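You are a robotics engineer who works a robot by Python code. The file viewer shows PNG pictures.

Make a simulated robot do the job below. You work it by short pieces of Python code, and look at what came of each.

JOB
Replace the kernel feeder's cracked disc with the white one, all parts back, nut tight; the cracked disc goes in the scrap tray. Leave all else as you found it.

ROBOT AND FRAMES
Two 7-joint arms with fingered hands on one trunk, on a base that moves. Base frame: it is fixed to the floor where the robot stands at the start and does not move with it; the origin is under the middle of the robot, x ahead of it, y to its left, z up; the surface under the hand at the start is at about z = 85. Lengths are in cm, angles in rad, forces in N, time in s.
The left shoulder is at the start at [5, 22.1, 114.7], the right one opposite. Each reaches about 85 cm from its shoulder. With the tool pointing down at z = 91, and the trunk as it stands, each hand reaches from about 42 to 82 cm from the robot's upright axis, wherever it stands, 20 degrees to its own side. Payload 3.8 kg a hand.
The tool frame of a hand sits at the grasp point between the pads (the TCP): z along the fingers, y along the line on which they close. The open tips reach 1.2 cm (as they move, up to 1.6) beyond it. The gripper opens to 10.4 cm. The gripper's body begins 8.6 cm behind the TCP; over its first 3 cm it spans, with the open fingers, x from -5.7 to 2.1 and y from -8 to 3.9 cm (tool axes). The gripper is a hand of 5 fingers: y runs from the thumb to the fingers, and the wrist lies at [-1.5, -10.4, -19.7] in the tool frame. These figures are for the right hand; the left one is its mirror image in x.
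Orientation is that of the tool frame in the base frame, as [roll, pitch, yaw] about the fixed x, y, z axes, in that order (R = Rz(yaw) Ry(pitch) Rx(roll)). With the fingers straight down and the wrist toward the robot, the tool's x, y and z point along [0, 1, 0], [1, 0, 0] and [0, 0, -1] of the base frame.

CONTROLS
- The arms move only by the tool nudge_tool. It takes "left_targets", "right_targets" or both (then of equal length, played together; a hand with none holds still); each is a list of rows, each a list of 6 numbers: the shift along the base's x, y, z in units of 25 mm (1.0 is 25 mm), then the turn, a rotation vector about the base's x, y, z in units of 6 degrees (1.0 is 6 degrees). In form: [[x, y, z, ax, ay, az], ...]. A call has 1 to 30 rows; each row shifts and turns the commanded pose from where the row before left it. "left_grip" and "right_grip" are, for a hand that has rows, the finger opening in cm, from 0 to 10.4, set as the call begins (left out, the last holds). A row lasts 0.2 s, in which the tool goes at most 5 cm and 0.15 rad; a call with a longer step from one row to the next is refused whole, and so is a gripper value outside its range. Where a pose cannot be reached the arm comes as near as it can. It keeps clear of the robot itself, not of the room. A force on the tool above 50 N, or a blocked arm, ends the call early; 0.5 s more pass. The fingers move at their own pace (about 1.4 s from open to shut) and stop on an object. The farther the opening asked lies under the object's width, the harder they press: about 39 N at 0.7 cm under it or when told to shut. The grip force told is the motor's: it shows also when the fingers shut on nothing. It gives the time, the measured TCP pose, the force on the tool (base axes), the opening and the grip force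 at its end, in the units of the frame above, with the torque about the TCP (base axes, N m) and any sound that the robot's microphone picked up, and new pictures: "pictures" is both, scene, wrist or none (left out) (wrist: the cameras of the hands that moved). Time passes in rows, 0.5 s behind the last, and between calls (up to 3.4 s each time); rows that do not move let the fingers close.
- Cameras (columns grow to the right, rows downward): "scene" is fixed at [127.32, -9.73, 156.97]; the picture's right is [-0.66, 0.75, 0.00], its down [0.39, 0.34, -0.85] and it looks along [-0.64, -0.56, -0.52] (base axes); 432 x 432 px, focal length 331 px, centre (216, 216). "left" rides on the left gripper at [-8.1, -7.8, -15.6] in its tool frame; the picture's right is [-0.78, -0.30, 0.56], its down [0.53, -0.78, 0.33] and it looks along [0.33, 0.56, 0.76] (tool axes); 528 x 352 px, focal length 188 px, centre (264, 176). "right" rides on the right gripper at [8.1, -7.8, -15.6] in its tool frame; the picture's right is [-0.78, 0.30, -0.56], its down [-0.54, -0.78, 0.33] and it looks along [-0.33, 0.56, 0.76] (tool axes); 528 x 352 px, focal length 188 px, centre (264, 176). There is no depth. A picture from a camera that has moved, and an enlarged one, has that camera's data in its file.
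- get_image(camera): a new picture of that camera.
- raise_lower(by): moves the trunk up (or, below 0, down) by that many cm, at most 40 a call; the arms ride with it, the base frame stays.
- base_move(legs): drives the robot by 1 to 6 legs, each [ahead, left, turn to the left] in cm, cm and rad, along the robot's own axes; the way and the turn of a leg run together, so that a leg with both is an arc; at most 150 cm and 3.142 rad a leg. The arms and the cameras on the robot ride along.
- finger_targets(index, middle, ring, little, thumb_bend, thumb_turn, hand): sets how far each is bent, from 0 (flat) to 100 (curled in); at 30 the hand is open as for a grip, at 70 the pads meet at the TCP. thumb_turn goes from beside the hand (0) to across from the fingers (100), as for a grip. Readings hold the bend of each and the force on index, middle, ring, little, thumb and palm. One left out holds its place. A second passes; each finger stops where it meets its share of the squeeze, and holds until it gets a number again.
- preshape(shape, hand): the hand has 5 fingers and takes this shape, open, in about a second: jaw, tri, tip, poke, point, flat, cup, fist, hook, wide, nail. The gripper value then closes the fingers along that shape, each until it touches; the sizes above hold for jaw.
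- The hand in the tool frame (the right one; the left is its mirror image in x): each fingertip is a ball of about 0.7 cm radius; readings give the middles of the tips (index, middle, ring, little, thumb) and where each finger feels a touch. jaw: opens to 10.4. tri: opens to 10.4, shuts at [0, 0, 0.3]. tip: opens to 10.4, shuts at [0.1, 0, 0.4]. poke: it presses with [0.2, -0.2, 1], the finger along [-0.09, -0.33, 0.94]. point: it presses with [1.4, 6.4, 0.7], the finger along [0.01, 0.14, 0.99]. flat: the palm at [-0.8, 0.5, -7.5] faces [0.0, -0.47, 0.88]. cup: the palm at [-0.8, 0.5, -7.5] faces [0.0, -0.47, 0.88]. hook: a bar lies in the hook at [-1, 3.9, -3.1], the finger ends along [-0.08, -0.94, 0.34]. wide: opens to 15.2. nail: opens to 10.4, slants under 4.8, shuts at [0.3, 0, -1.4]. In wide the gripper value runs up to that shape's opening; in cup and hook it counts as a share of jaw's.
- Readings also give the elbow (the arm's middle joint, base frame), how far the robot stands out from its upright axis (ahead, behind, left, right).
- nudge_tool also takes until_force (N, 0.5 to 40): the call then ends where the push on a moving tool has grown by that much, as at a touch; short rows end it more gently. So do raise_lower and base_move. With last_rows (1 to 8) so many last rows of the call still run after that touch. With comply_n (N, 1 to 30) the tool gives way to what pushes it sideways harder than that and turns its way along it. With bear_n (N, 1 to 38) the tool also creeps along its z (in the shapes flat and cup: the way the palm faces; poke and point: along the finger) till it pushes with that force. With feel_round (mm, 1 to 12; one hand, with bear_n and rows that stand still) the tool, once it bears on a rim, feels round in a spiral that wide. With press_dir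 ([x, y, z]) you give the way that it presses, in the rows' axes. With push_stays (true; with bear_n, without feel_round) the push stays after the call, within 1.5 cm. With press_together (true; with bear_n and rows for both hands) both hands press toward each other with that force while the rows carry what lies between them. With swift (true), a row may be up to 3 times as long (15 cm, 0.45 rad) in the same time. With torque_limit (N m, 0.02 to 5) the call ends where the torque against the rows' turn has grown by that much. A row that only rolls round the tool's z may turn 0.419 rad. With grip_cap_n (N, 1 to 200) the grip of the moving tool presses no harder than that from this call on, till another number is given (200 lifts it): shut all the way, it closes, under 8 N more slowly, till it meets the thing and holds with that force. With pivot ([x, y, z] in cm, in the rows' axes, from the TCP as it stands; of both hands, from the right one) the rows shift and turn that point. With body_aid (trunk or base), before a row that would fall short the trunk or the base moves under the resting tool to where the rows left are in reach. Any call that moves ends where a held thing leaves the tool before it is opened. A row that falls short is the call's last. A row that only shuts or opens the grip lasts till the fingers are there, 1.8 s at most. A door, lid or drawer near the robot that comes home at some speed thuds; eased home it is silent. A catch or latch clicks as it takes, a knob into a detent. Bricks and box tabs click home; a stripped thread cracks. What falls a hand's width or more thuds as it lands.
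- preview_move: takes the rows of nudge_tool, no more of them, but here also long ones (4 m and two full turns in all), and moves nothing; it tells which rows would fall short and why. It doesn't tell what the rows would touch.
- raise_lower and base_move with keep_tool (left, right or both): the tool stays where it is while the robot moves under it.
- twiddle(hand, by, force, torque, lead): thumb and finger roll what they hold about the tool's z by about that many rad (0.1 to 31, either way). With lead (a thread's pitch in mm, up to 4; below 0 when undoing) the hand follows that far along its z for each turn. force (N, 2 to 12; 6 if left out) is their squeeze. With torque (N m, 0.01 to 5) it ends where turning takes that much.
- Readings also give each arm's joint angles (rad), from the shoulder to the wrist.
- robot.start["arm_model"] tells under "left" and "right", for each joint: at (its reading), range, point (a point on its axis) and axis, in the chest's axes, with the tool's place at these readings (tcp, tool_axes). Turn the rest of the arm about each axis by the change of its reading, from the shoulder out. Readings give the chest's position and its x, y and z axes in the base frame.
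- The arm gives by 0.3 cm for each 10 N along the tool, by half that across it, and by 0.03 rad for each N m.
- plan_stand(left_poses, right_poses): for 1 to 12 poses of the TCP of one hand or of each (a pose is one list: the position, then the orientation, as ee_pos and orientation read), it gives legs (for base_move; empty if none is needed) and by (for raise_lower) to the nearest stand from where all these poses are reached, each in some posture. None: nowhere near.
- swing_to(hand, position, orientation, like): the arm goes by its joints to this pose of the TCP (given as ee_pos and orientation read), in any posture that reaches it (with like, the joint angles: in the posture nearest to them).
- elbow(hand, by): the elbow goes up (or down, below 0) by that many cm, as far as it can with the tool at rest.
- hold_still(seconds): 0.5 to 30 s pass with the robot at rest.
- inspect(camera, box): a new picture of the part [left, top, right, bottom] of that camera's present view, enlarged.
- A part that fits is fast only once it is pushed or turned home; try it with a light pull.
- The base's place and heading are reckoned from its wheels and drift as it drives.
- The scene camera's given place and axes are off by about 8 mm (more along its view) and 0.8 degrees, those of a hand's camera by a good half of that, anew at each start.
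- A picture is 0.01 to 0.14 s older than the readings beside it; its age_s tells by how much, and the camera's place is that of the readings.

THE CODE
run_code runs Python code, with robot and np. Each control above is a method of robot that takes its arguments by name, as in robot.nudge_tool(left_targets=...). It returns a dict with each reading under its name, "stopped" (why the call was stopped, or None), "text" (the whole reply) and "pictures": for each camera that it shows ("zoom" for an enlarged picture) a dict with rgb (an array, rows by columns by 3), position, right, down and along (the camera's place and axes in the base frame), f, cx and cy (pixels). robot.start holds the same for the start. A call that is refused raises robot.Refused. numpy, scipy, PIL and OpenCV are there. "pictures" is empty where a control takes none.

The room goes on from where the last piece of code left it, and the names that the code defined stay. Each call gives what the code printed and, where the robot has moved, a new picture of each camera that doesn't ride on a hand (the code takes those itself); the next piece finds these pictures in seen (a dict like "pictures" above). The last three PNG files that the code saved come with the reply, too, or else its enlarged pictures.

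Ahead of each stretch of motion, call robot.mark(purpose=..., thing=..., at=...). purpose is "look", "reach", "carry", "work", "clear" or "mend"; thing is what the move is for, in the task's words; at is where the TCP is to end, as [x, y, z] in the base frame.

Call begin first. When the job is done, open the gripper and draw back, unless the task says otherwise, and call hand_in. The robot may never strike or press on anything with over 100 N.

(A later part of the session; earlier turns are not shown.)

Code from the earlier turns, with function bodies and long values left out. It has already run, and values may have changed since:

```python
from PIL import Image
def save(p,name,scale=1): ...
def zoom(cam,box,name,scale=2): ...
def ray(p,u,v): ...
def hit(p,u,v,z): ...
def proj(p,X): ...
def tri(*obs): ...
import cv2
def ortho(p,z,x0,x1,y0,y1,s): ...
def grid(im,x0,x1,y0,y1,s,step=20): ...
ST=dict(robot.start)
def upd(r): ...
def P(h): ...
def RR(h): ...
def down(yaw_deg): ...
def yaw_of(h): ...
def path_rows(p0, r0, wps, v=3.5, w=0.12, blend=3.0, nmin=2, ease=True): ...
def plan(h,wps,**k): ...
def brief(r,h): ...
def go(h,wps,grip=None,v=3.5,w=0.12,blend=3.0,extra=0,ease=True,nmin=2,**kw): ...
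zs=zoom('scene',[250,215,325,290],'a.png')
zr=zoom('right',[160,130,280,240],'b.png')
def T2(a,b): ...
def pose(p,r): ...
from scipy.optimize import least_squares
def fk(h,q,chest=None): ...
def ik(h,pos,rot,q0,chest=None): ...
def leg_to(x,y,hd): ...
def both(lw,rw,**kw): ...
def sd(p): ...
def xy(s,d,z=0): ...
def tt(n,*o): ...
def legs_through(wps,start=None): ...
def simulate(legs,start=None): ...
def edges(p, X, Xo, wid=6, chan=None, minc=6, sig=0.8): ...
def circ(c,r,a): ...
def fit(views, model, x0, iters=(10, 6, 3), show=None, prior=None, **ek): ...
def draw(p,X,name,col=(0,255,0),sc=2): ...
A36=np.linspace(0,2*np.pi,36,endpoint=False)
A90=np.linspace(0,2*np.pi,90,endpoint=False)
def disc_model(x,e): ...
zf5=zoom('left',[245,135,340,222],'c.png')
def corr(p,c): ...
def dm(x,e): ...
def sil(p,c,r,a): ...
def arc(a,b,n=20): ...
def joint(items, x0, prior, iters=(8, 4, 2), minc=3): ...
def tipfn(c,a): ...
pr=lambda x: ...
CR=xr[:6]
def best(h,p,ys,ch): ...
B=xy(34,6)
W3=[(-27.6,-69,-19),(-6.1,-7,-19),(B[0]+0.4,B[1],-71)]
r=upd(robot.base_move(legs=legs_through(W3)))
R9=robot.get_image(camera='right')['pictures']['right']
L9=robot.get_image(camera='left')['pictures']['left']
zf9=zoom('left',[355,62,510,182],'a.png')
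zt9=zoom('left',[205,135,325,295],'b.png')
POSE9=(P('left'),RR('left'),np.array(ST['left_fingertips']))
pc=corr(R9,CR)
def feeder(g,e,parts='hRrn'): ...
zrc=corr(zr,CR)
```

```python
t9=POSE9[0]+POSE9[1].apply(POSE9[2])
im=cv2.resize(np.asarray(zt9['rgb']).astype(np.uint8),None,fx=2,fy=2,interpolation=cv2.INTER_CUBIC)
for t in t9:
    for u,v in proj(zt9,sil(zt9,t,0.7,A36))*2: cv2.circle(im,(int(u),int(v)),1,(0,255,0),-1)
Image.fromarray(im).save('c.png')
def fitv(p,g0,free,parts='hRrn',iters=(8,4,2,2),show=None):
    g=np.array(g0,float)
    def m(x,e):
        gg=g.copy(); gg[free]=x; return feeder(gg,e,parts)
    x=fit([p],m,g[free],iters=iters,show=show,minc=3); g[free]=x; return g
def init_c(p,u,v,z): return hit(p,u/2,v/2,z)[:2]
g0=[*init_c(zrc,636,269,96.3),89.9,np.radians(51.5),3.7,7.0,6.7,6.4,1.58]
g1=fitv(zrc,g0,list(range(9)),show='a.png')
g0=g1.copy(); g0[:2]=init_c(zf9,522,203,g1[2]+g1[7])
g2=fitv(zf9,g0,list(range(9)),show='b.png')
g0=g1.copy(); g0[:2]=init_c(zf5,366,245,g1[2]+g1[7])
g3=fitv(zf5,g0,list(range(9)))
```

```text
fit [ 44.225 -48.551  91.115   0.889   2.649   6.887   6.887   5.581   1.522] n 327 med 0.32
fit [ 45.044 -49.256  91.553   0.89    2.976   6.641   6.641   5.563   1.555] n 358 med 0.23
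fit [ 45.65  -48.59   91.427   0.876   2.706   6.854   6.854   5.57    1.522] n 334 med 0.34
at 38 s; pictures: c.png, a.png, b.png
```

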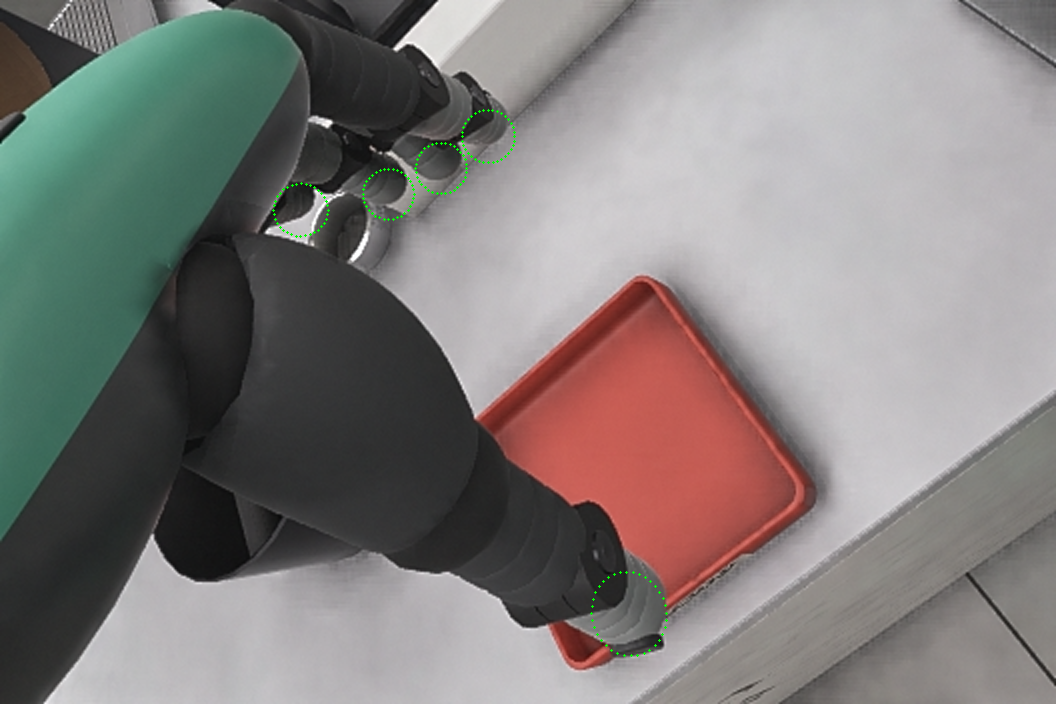

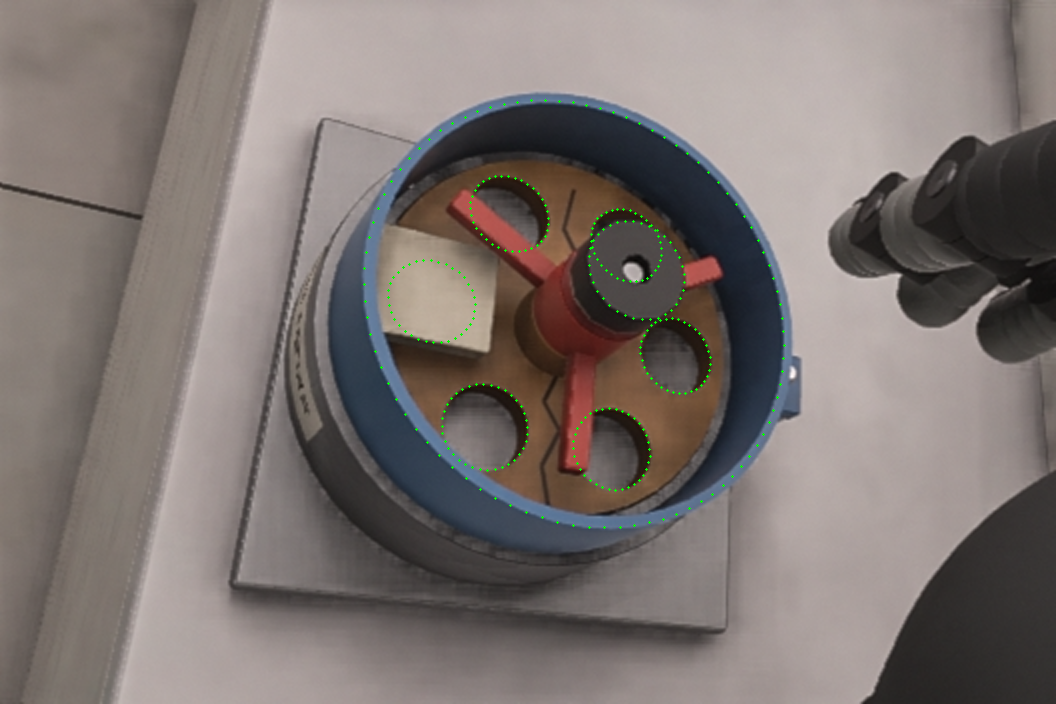

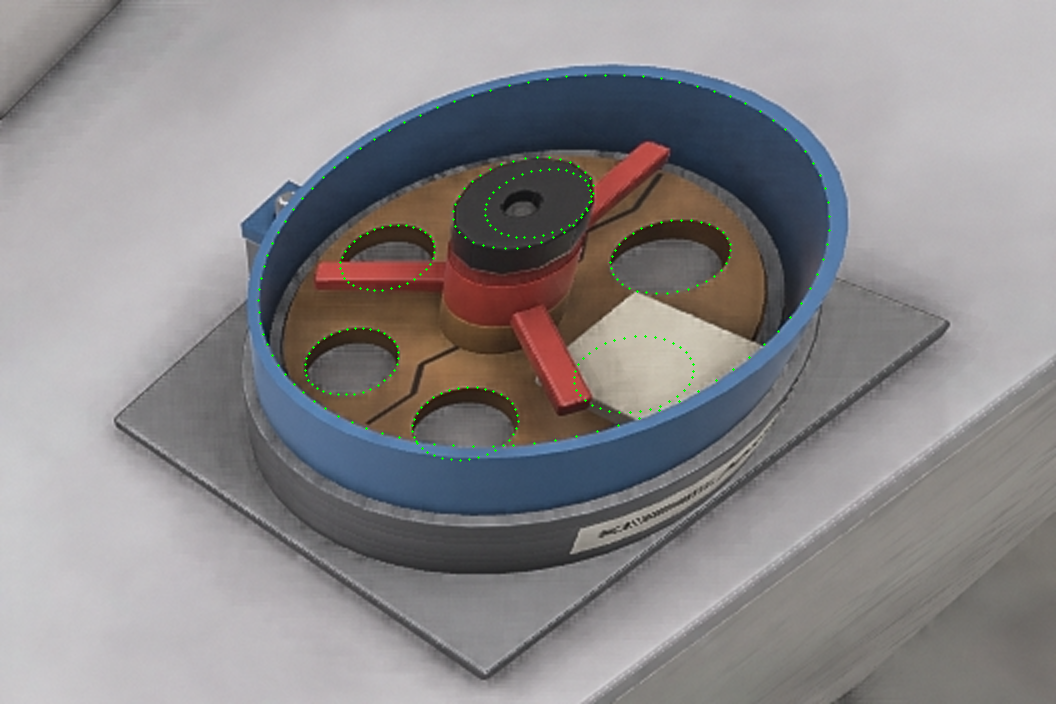

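```python
robot.mark(purpose='reach',thing='nut',at=[45.0,-49.4,96.2])
wp=[([52,-45,108],down(-92)),([45.0,-49.4,100.8],down(-97))]
print(robot.preview_move(left_targets=plan('left',wp))['text'][:200])
r=upd(robot.preshape(shape='tip',hand='left')); print(r['left_fingertips'])
r=go('left',wp,grip=5.0,pictures='wrist'); print(r['left_fingertips'],r['left_joint angles'])
L10=r['pictures']['left']; save(L10,'a.png',2); POSE10=(P('left'),RR('left'),np.array(ST['left_fingertips']))
zf10=zoom('left',[205,140,415,300],'b.png')
```

```text
every row is in reach
left fingertips at the last pose, as now bent (base frame): [[43.7, -55.1, 100.5], [45.4, -55.4, 100.4], [47.1, -55.7, 100.8], [48.6, -55.6, 102.7], [45.8, -43.6, 100.6]]
[[-0.04, 5.8, 0.17], [0.81, -0.37, -4.52], [2.54, -0.69, -4.86], [3.62, -0.9, -5.48], [-0.01, -5.92, 0.14]]
t 41.4 stopped None | pos [45.04, -49.53, 100.8] yaw -97.0 z-axis [ 0.     0.001 -1.   ] F [-0.4, 0.1, 0.4] T [0.0, -0.04, 0.02] w 4.93 gf 0.1 ff [0.0, 0.0, 0.0, 0.0, 0.0, 0.0]
[[0.08, 3.15, 0.45], [0.84, -0.43, -4.75], [2.57, -0.74, -5.53], [3.66, -0.86, -6.21], [0.05, -3.37, 0.34]] [1.538, 0.244, -1.201, 1.534, 0.951, -1.401, 0.719]
at 41 s; pictures: scene, a.png, b.png
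```

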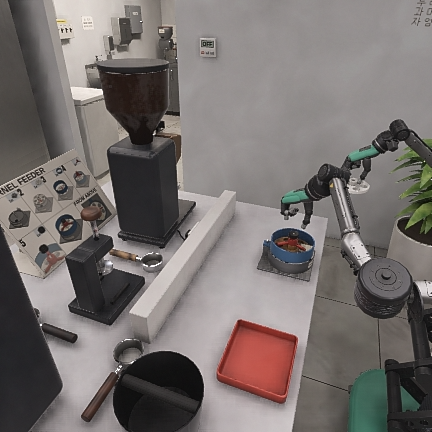

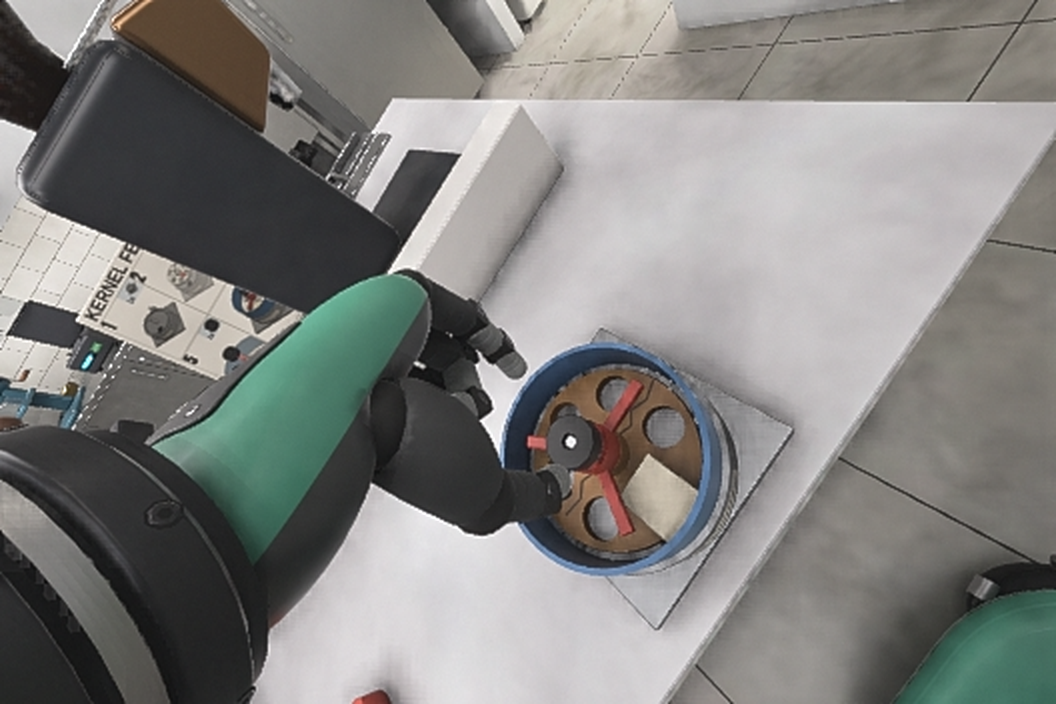

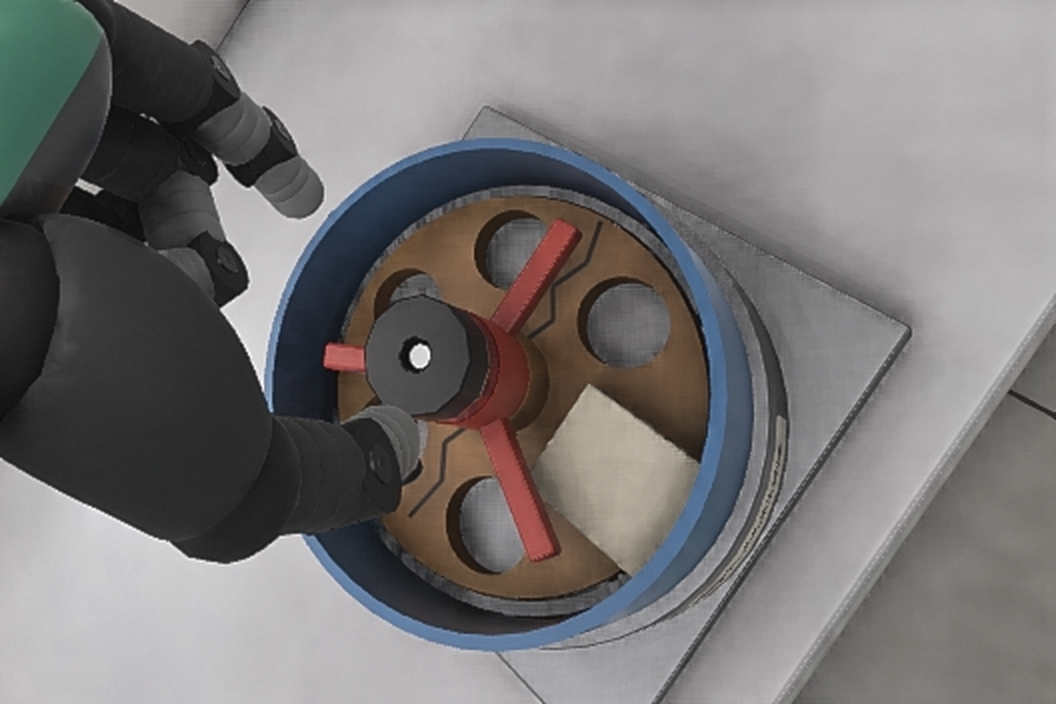

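```python
t10=POSE10[0]+POSE10[1].apply(POSE10[2])
gA=fitv(zf10,[*init_c(zf10,416,355,96.9),91.35,0.89,2.9,7,6.68,5.57,1.55],[0,1,2,3,7,8],parts='hn',iters=(10,6,3,2))
def fd(x,e,pc,off=np.zeros(3)):
    g=np.r_[x[7:10]+off,x[10],2.9,7,6.68,x[11],x[12]]; return feeder(g,e,'hn')
itemsL=[(zt9,tipfn(t9[0],arc(-50,80)),0.2),(zt9,tipfn(t9[1],arc(-10,120)),0.2),(zt9,tipfn(t9[2],arc(-30,110)),0.2),(zt9,tipfn(t9[4],arc(-60,10,10)),0.2),
 (zf10,tipfn(t10[0],arc(-10,130)),0.25),(zf10,tipfn(t10[4],arc(-90,0,12)),0.2),
 (zf10,lambda x,e,pc: fd(x,e,pc),0.15),(zf9,lambda x,e,pc: fd(x,e,pc,x[13:16]),0.15)]
# start values from the tips' middles as seen
obs=[(zt9,t9[0],482,120),(zt9,t9[1],434,152),(zt9,t9[2],381,180),(zt9,t9[4],626,604),(zf10,t10[0],296,190),(zf10,t10[4],386,438)]
s=least_squares(lambda c: np.r_[np.concatenate([(proj(corr(p,c),t)*2-[u,v])/3 for p,t,u,v in obs]),c[:3]/0.3,c[3:]/0.005],np.zeros(6)); print(s.x.round(3),s.fun.round(1))
cL=s.x
gB=fitv(corr(zf10,cL),[*init_c(corr(zf10,cL),416,355,96.8),91.25,0.89,2.9,7,6.68,5.57,1.55],[0,1,2,3,7,8],parts='hn',iters=(10,6,3,2))
gC=fitv(corr(zf9,cL),[*init_c(corr(zf9,cL),522,203,96.8),91.25,0.89,2.9,7,6.68,5.57,1.55],[0,1,2,3,7,8],parts='hn',iters=(10,6,3,2))
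prL=lambda x: np.r_[x[:3]/0.3,x[3:6]/0.005,(x[6]-0.7)/0.03,x[13:16]/0.06]
xl=joint(itemsL,np.r_[cL,0.7,gB[:4],gB[7:9],gC[:3]-gB[:3]],prL,iters=(4,3,2,2))
CL=xl[:6]
pc=corr(zf10,CL); draw(pc,np.vstack([it[1](xl,0,pc) for it in itemsL if it[0] is zf10]),'a.png')
pc=corr(zt9,CL); draw(pc,np.vstack([it[1](xl,0,pc) for it in itemsL if it[0] is zt9]),'b.png')
```

```text
fit [ 45.009 -49.129  91.305   0.896   5.562   1.516] n 171 med 0.25
[ 0.017  0.408  0.376 -0.002  0.003  0.003] [ 1.  -0.3  1.1  0.   0.9 -0.4  1.2 -1.5 -1.2  0.4 -2.5  2.1  0.1  1.4
  1.3 -0.3  0.5  0.6]
fit [ 45.349 -48.984  90.837   0.894   5.599   1.512] n 172 med 0.25
fit [ 45.283 -48.902  91.044   0.889   5.581   1.553] n 178 med 0.2
[ 1.52800e-01  3.16800e-01  5.64000e-02 -3.40000e-03  7.00000e-04
  3.60000e-03  6.96500e-01  4.51338e+01 -4.87595e+01  9.11873e+01
  8.91300e-01  5.59850e+00  1.53620e+00 -7.10000e-03 -1.23000e-02
  9.30000e-03]
[(20, np.float64(0.71)), (20, np.float64(0.32)), (17, np.float64(0.43)), (8, np.float64(0.98)), (9, np.float64(1.13)), (9, np.float64(0.91)), (171, np.float64(0.39)), (177, np.float64(0.23))]
at 41 s; pictures: a.png, b.png
```

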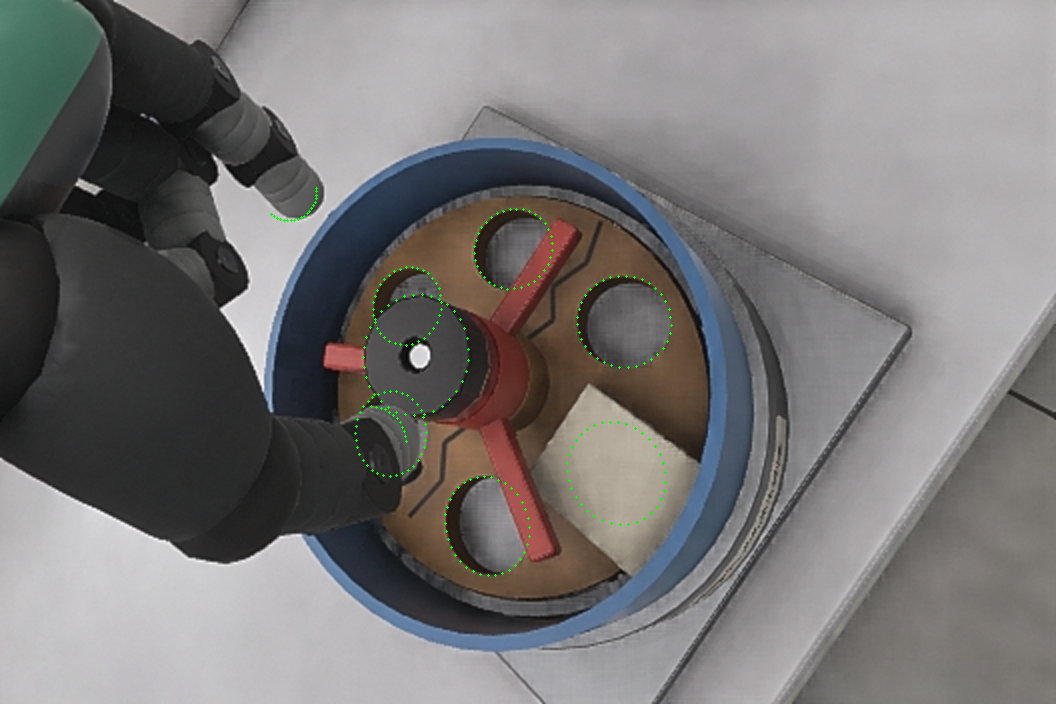

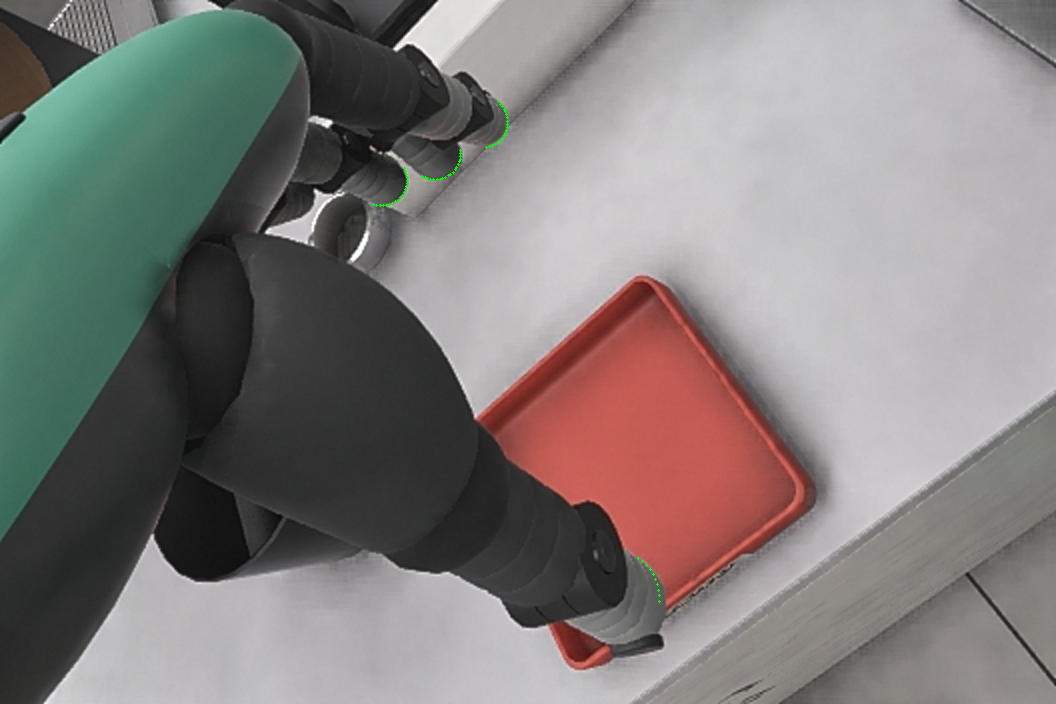

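```python
AX=np.array([45.2,-48.85,0])
robot.mark(purpose='reach',thing='nut',at=[45.2,-48.85,96.45])
r=go('left',[(AX+[0,0,98.6],down(-97)),(AX+[0,0,96.45],None)],v=1.6,blend=0.6,grip=4.4)
zf11=zoom('left',[205,140,415,300],'a.png'); POSE11=(P('left'),RR('left'),np.array(ST['left_fingertips'])); print(POSE11[2])
pc=corr(zf11,CL)
g11=fitv(pc,[45.15,-48.8,91.15,0.89,2.9,7,6.68,5.59,1.53],[0,1,2,3],parts='hn',iters=(8,4,2,2))
print('nut in tool',RR('left').inv().apply(g11[:3]+[0,0,5.59]-P('left')).round(2))
t=POSE11[0]+POSE11[1].apply(POSE11[2]); draw(pc,np.vstack([feeder(g11,0,'hn'),sil(pc,t[0],.7,A36),sil(pc,t[4],.7,A36)]),'b.png')
```

```text
t 42.7 stopped None | pos [45.2, -48.87, 96.51] yaw -96.9 z-axis [ 0.     0.001 -1.   ] F [0.5, -0.6, -0.4] T [-0.03, -0.01, -0.01] w 4.38 gf 0.0 ff [0.1, 0.0, 0.1, 0.1, 0.1, 0.0]
[[ 0.08  2.88  0.4 ]
 [ 0.84 -0.43 -4.75]
 [ 2.57 -0.74 -5.53]
 [ 3.73 -0.79 -6.12]
 [ 0.02 -2.98  0.31]]
fit [ 45.21  -48.786  90.977   0.891] n 171 med 0.33
nut in tool [-0.   -0.08 -0.06]
at 43 s; pictures: scene, a.png, b.png
```

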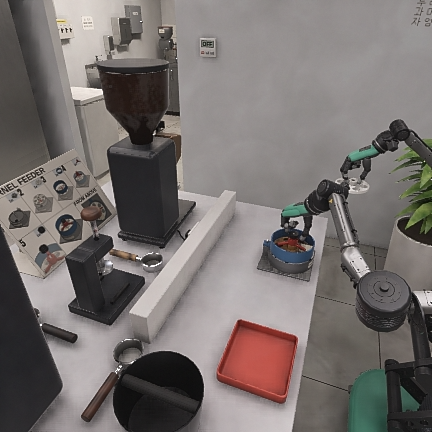

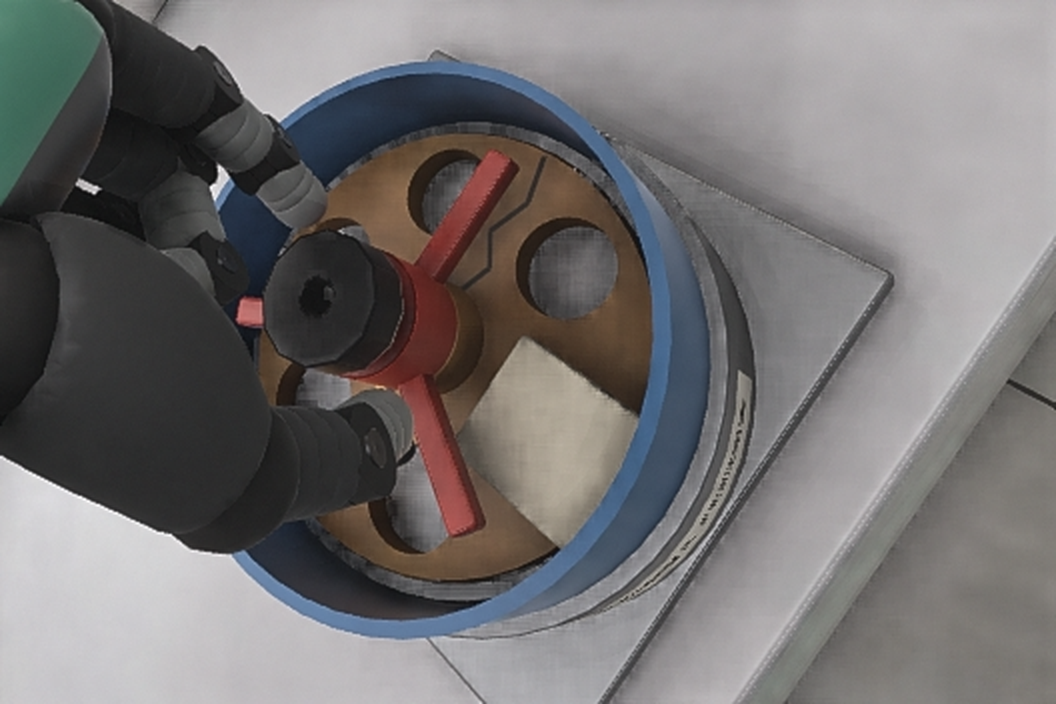

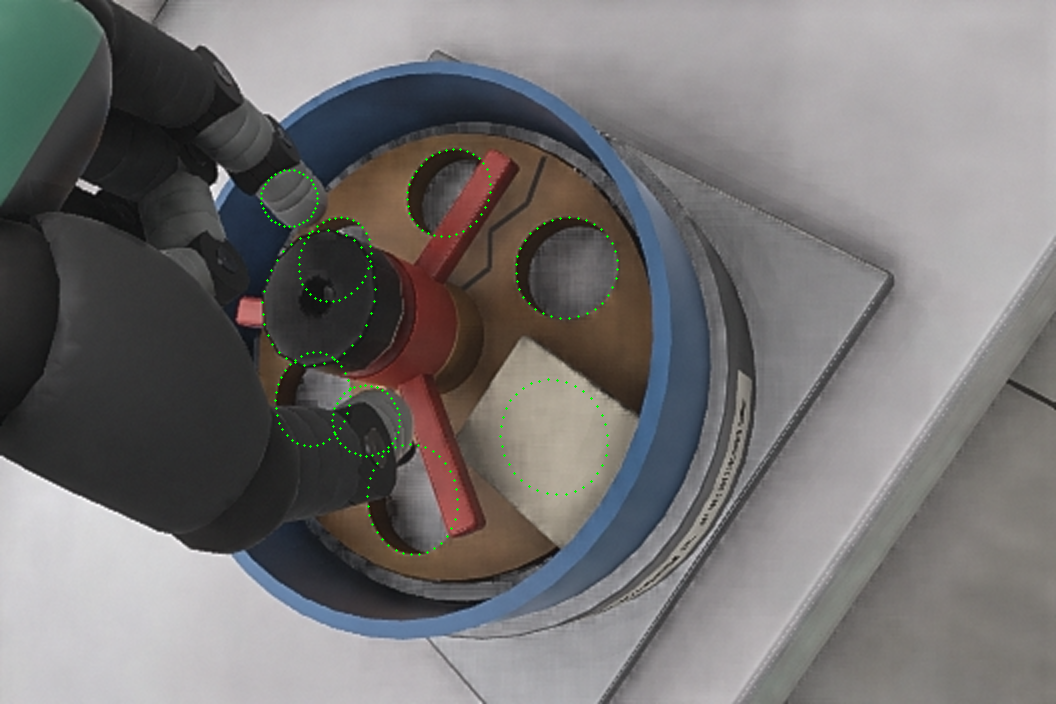

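```python
t11=POSE11[0]+POSE11[1].apply(POSE11[2])
def fd(x,e,pc,off=np.zeros(3)):
    g=np.r_[x[7:10]+off,x[10],2.9,7,6.68,x[11],x[12]]; X=feeder(g,e,'hn'); return g[:3]+(X-g[:3])*x[13]
itemsL=[(zt9,tipfn(t9[0],arc(-50,80)),0.12),(zt9,tipfn(t9[1],arc(-10,120)),0.12),(zt9,tipfn(t9[2],arc(-30,110)),0.12),(zt9,tipfn(t9[4],arc(-60,10,10)),0.15),
 (zf10,tipfn(t10[0],arc(-10,130)),0.25),(zf10,tipfn(t10[4],arc(-90,0,12)),0.25),(zf11,tipfn(t11[0],arc(-10,130)),0.25),(zf11,tipfn(t11[4],arc(-90,0,12)),0.25),
 (zf11,lambda x,e,pc: fd(x,e,pc),0.15),(zf10,lambda x,e,pc: fd(x,e,pc,x[14:17]),0.15),(zf9,lambda x,e,pc: fd(x,e,pc,x[17:20]),0.15)]
def g_of(p,c,u,v):
    pc=corr(p,c); return fitv(pc,[*init_c(pc,u,v,96.5),90.9,0.89,2.9,7,6.68,5.59,1.53],[0,1,2,3],parts='hn',iters=(10,6,3,2))
gs=[g_of(zf11,cL,318,297),g_of(zf10,cL,416,355),g_of(zf9,cL,522,203)]
prL=lambda x: np.r_[x[:3]/0.3,x[3:6]/0.005,(x[6]-0.7)/0.03,(x[13]-1)/0.015,x[14:17]/0.05,x[17:20]/0.08]
xl=joint(itemsL,np.r_[cL,0.7,gs[0][:4],5.59,1.53,1,gs[1][:3]-gs[0][:3],gs[2][:3]-gs[0][:3]],prL,iters=(4,3,2,2,2))
CL=xl[:6]
pc=corr(zf11,CL); draw(pc,np.vstack([it[1](xl,0,pc) for it in itemsL if it[0] is zf11]),'a.png')
print('nut top in tool',RR('left').inv().apply(xl[7:10]+[0,0,xl[11]*xl[13]]-P('left')).round(2))
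```

```text
fit [ 45.395 -48.979  90.759   0.89 ] n 166 med 0.3
fit [ 45.351 -48.988  90.829   0.894] n 170 med 0.28
fit [ 45.292 -48.891  91.065   0.889] n 177 med 0.21
[-9.44000e-02  2.85000e-01 -3.62000e-02 -3.80000e-03 -8.00000e-04
  3.70000e-03  7.05400e-01  4.53398e+01 -4.88284e+01  9.13150e+01
  8.91400e-01  5.60370e+00  1.53480e+00  9.97700e-01  5.00000e-04
 -1.38000e-02  5.00000e-03 -1.38000e-02 -1.78000e-02  1.93000e-02]
[(9, np.float64(0.74)), (15, np.float64(0.7)), (9, np.float64(0.74)), (2, np.float64(0.41)), (8, np.float64(1.32)), (12, np.float64(0.66)), (18, np.float64(0.41)), (12, np.float64(0.65)), (170, np.float64(0.39)), (170, np.float64(0.35)), (177, np.float64(0.3))]
nut top in tool [ 0.13 -0.06 -0.4 ]
at 43 s; pictures: a.png
```

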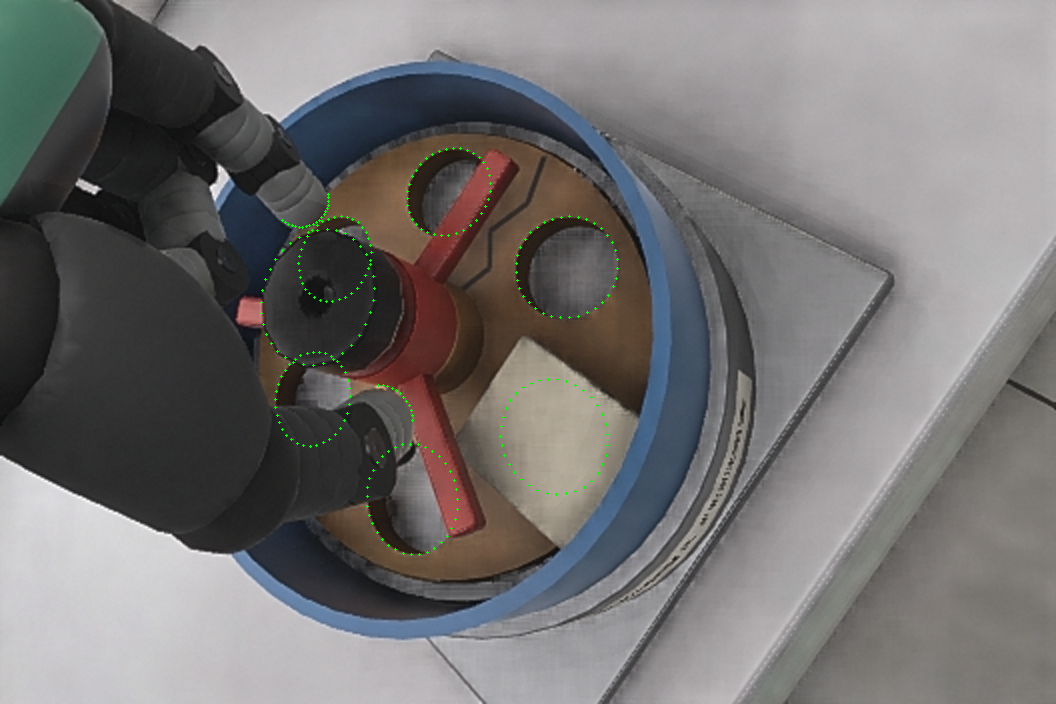

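```python
robot.mark(purpose='work',thing='nut',at=[45.2,-48.85,97.5])
r=upd(robot.twiddle(hand='left',by=-6.28,force=9,torque=0.8,lead=-1.5)); print(r['text'])
zf12=zoom('left',[205,140,415,300],'a.png'); zs12=zoom('scene',[255,200,327,272],'b.png')
```

```text
clock: 84.0
left_ee_pos: [45.41, -49.13, 96.74]
left_orientation: [3.135, 0.01, 0.921]
left_contact_force: [-0.1, 0.4, -0.4]
left_mean force: [0.27, 0.17, -0.2]
left_wrist_torque: [-0.02, -0.02, -0.07]
left_grip_width: 3.7
left_grasp_force: 0.0
left_shape: tip
left_bend: [55.0, 93.0, 95.0, 97.0, 56.0, 100.0]
left_finger forces: [0.0, 0.0, 0.0, 0.0, 0.1, 0.0]
left_fingertips: [[-0.07, 2.6, 0.42], [0.84, -0.43, -4.75], [2.57, -0.74, -5.53], [3.68, -0.85, -6.17], [0.0, -2.66, 0.31]]
left_joint angles: [1.588, -0.021, -1.367, 1.311, 0.735, -1.876, 1.714]
left_elbow: [62.57, -19.89, 111.42]
right_ee_pos: [9.54, -46.1, 104.01]
right_orientation: [3.138, -0.001, 0.357]
right_contact_force: [0.4, -0.2, -1.5]
right_mean force: [-0.07, 0.01, -1.31]
right_wrist_torque: [-0.01, -0.01, -0.02]
right_grip_width: 2.15
right_grasp_force: 22.6
right_shape: tri
right_bend: [62.0, 62.0, 100.0, 100.0, 59.0, 100.0]
right_finger forces: [14.0, 9.5, 0.0, 0.0, 19.2, 0.0]
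right_fingertips: [[0.96, 1.74, 0.37], [-0.76, 1.72, 0.26], [-2.52, -0.39, -6.64], [-3.62, -0.54, -7.12], [0.12, -2.06, 0.35]]
right_touch: [[0.72, 1.39, 0.36], [-0.59, 1.36, 0.33], -, -, [0.15, -1.64, 0.28]]
right_joint angles: [-0.169, 1.154, 0.84, 2.234, 1.288, -1.587, 0.332]
right_elbow: [-12.02, -15.56, 104.44]
trunk travel left (down, up): [-22.4, 23.2]
robot x, y, heading: [33.62, 5.48, -1.219]
stands out: [60.1, 36.9, 31.6, 56.8]
chest position: [33.78, 4.31, 115.13]
chest axes: [[0.3441, -0.9279, -0.1432], [0.9376, 0.3476, 0.0002], [0.0496, -0.1344, 0.9897]]
fingers rolled: -6.283
strokes: 4
at 84 s; pictures: scene, a.png, b.png
```

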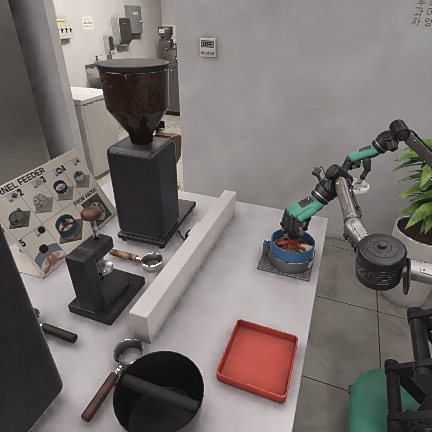

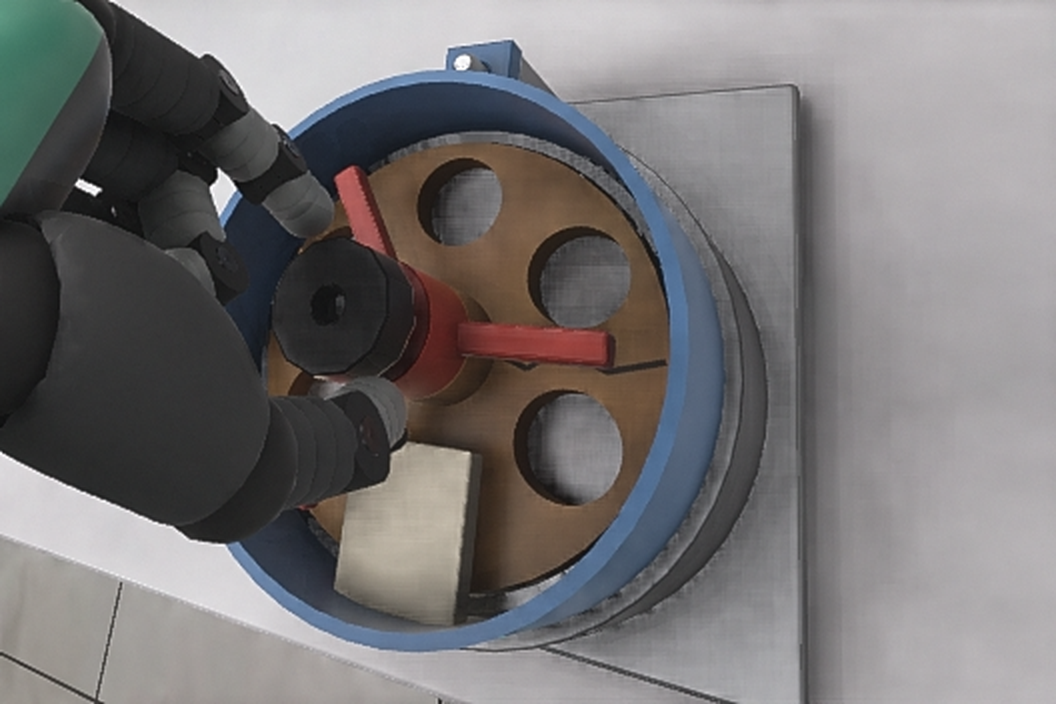

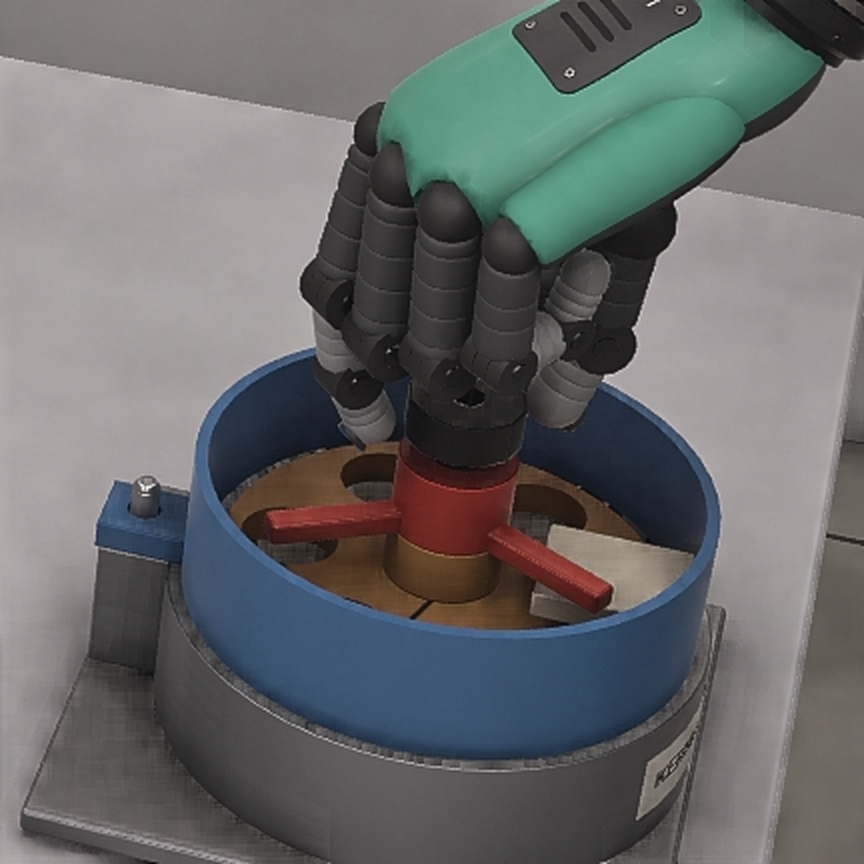

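```python
pc=corr(zf12,CL)
g12=fitv(pc,[*init_c(pc,327,304,97.0),91.25,0.89,2.9,7,6.68,5.75,1.53],[0,1,2,3,7],parts='hn',iters=(10,6,3,2,2),show='a.png')
pc=corr(zf11,CL); g11=fitv(pc,[45.3,-48.83,91.25,0.89,2.9,7,6.68,5.6,1.53],[0,1,2,3,7],parts='hn',iters=(6,3,2,2))
# scene view before/after
a=ortho(zs,93.5,36,52,-56,-42,60); b=ortho(zs12,93.5,36,52,-56,-42,60)
Image.fromarray(np.vstack([a[300:700],b[300:700]])).save('b.png')
```

```text
fit [ 45.186 -48.934  91.246   0.893   5.728] n 176 med 0.23
fit [ 45.381 -48.856  91.206   0.891   5.604] n 171 med 0.28
at 84 s; pictures: a.png, b.png
```

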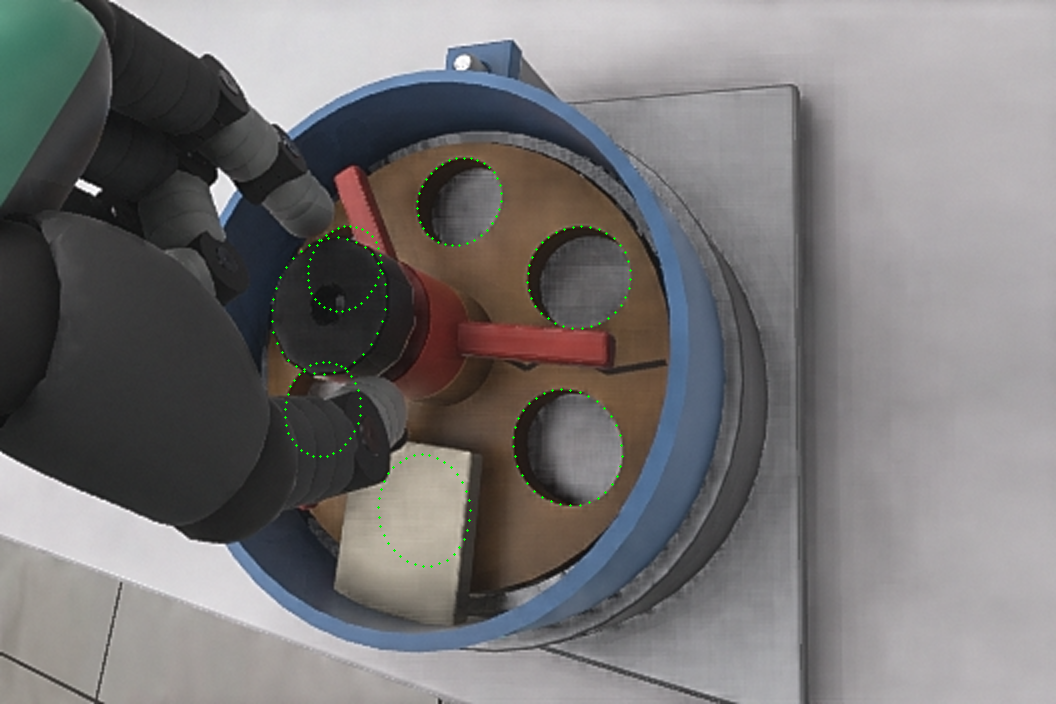

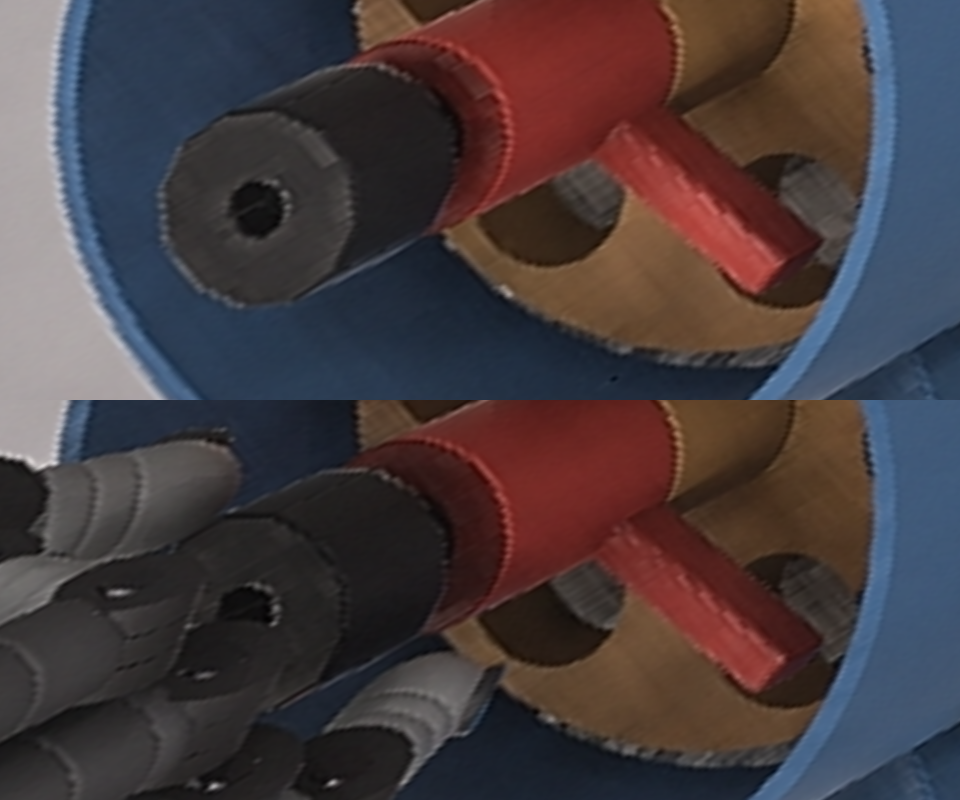

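```python
POSE12=(P('left'),RR('left'),np.array(ST['left_fingertips']))
robot.mark(purpose='work',thing='nut',at=[45.4,-49.1,97.5])
r=upd(robot.twiddle(hand='left',by=-31,force=6,lead=-1.25)); brief(r,'left'); print(r['text'].split('chest axes')[1])
zf13=zoom('left',[205,140,415,300],'a.png'); zs13=zoom('scene',[255,200,327,272],'b.png'); POSE13=(P('left'),RR('left'),np.array(ST['left_fingertips']))
```

```text
t 155.4 stopped None | pos [45.37, -49.04, 97.03] yaw -16.8 z-axis [ 0.001 -0.023 -1.   ] F [0.2, 0.5, 1.2] T [-0.01, 0.0, -0.02] w 3.57 gf 0.0 ff [0.0, 0.0, 0.0, 0.0, 0.0, 0.1]
: [[0.3442, -0.9282, -0.1413], [0.9376, 0.3476, 0.0002], [0.0489, -0.1326, 0.99]]
fingers rolled: -9.774
strokes: 7
at 155 s; pictures: scene, a.png, b.png
```

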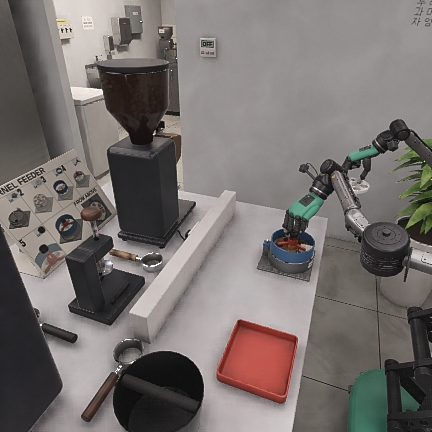

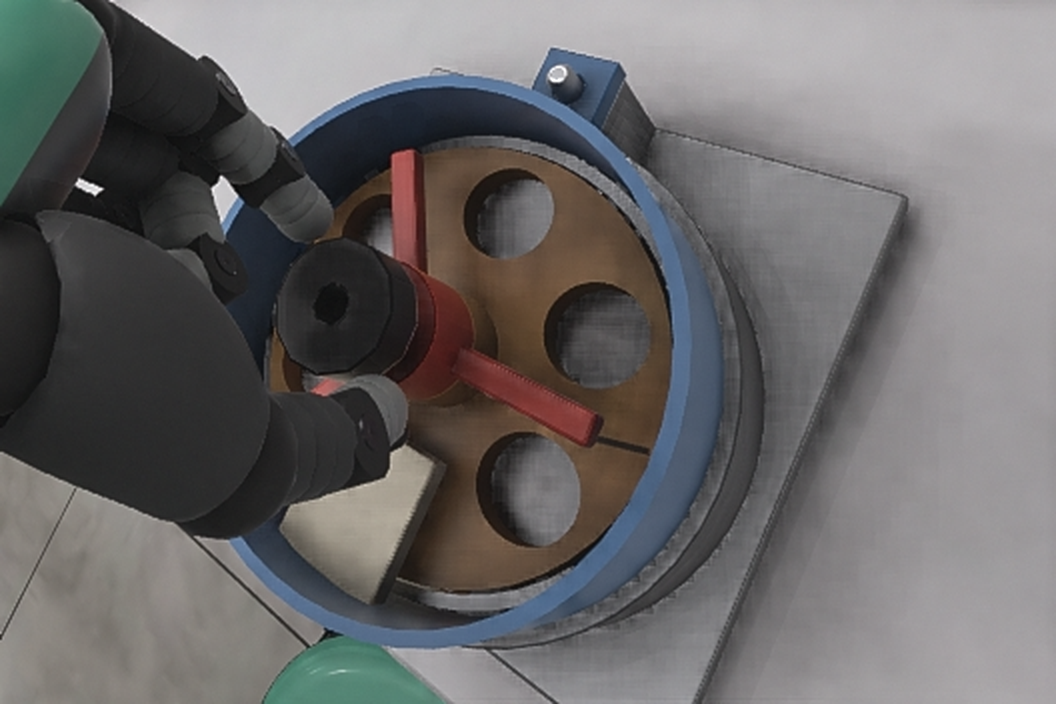

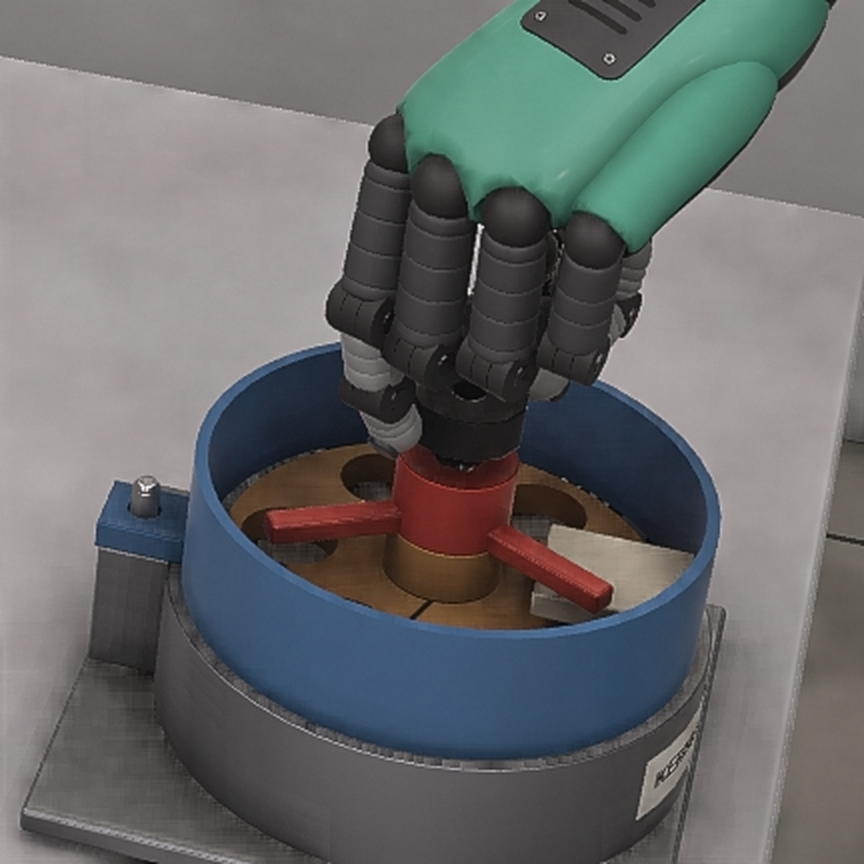

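```python
print(ST['left_joint angles'])
def nutfit(z,dz):
    pc=corr(z,CL); best=None
    return fitv(pc,[*(np.array([45.35,-49.05])+ (RR('left')*down(-97).inv()).apply([0.03,0.21,0])[:2]),91.25,0.89,2.9,7,6.68,dz,1.53],[0,1,2,3,7],parts='hn',iters=(8,5,3,2,2),show='c.png')
g13=nutfit(zf13,5.92)
r=upd(robot.twiddle(hand='left',by=-31,force=6,lead=-1.25)); brief(r,'left'); print(r['text'].split('chest axes')[1]); print(ST['left_joint angles'])
zf14=zoom('left',[205,140,415,300],'a.png'); zs14=zoom('scene',[255,200,327,272],'b.png'); POSE14=(P('left'),RR('left'),np.array(ST['left_fingertips']))
```

```text
[1.604, -0.159, -1.356, 1.084, 0.75, -2.014, 1.958]
fit [ 45.    -48.929  91.32    0.892   5.884] n 187 med 0.29
t 192.3 stopped it has come off its thread and is still held | pos [45.3, -49.09, 97.67] yaw -16.9 z-axis [ 0.007 -0.024 -1.   ] F [-0.3, 0.5, -0.2] T [0.01, 0.02, 0.03] w 2.45 gf 5.6 ff [6.0, 0.1, 0.1, 0.0, 5.9, 0.0]
: [[0.3443, -0.9286, -0.1385], [0.9376, 0.3476, 0.0002], [0.048, -0.1299, 0.9904]]
fingers rolled: -5.236
strokes: 4
stopped: it has come off its thread and is still held
[1.663, -0.162, -1.428, 1.065, 0.848, -1.981, 1.983]
at 192 s; pictures: scene, c.png, a.png, b.png
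```

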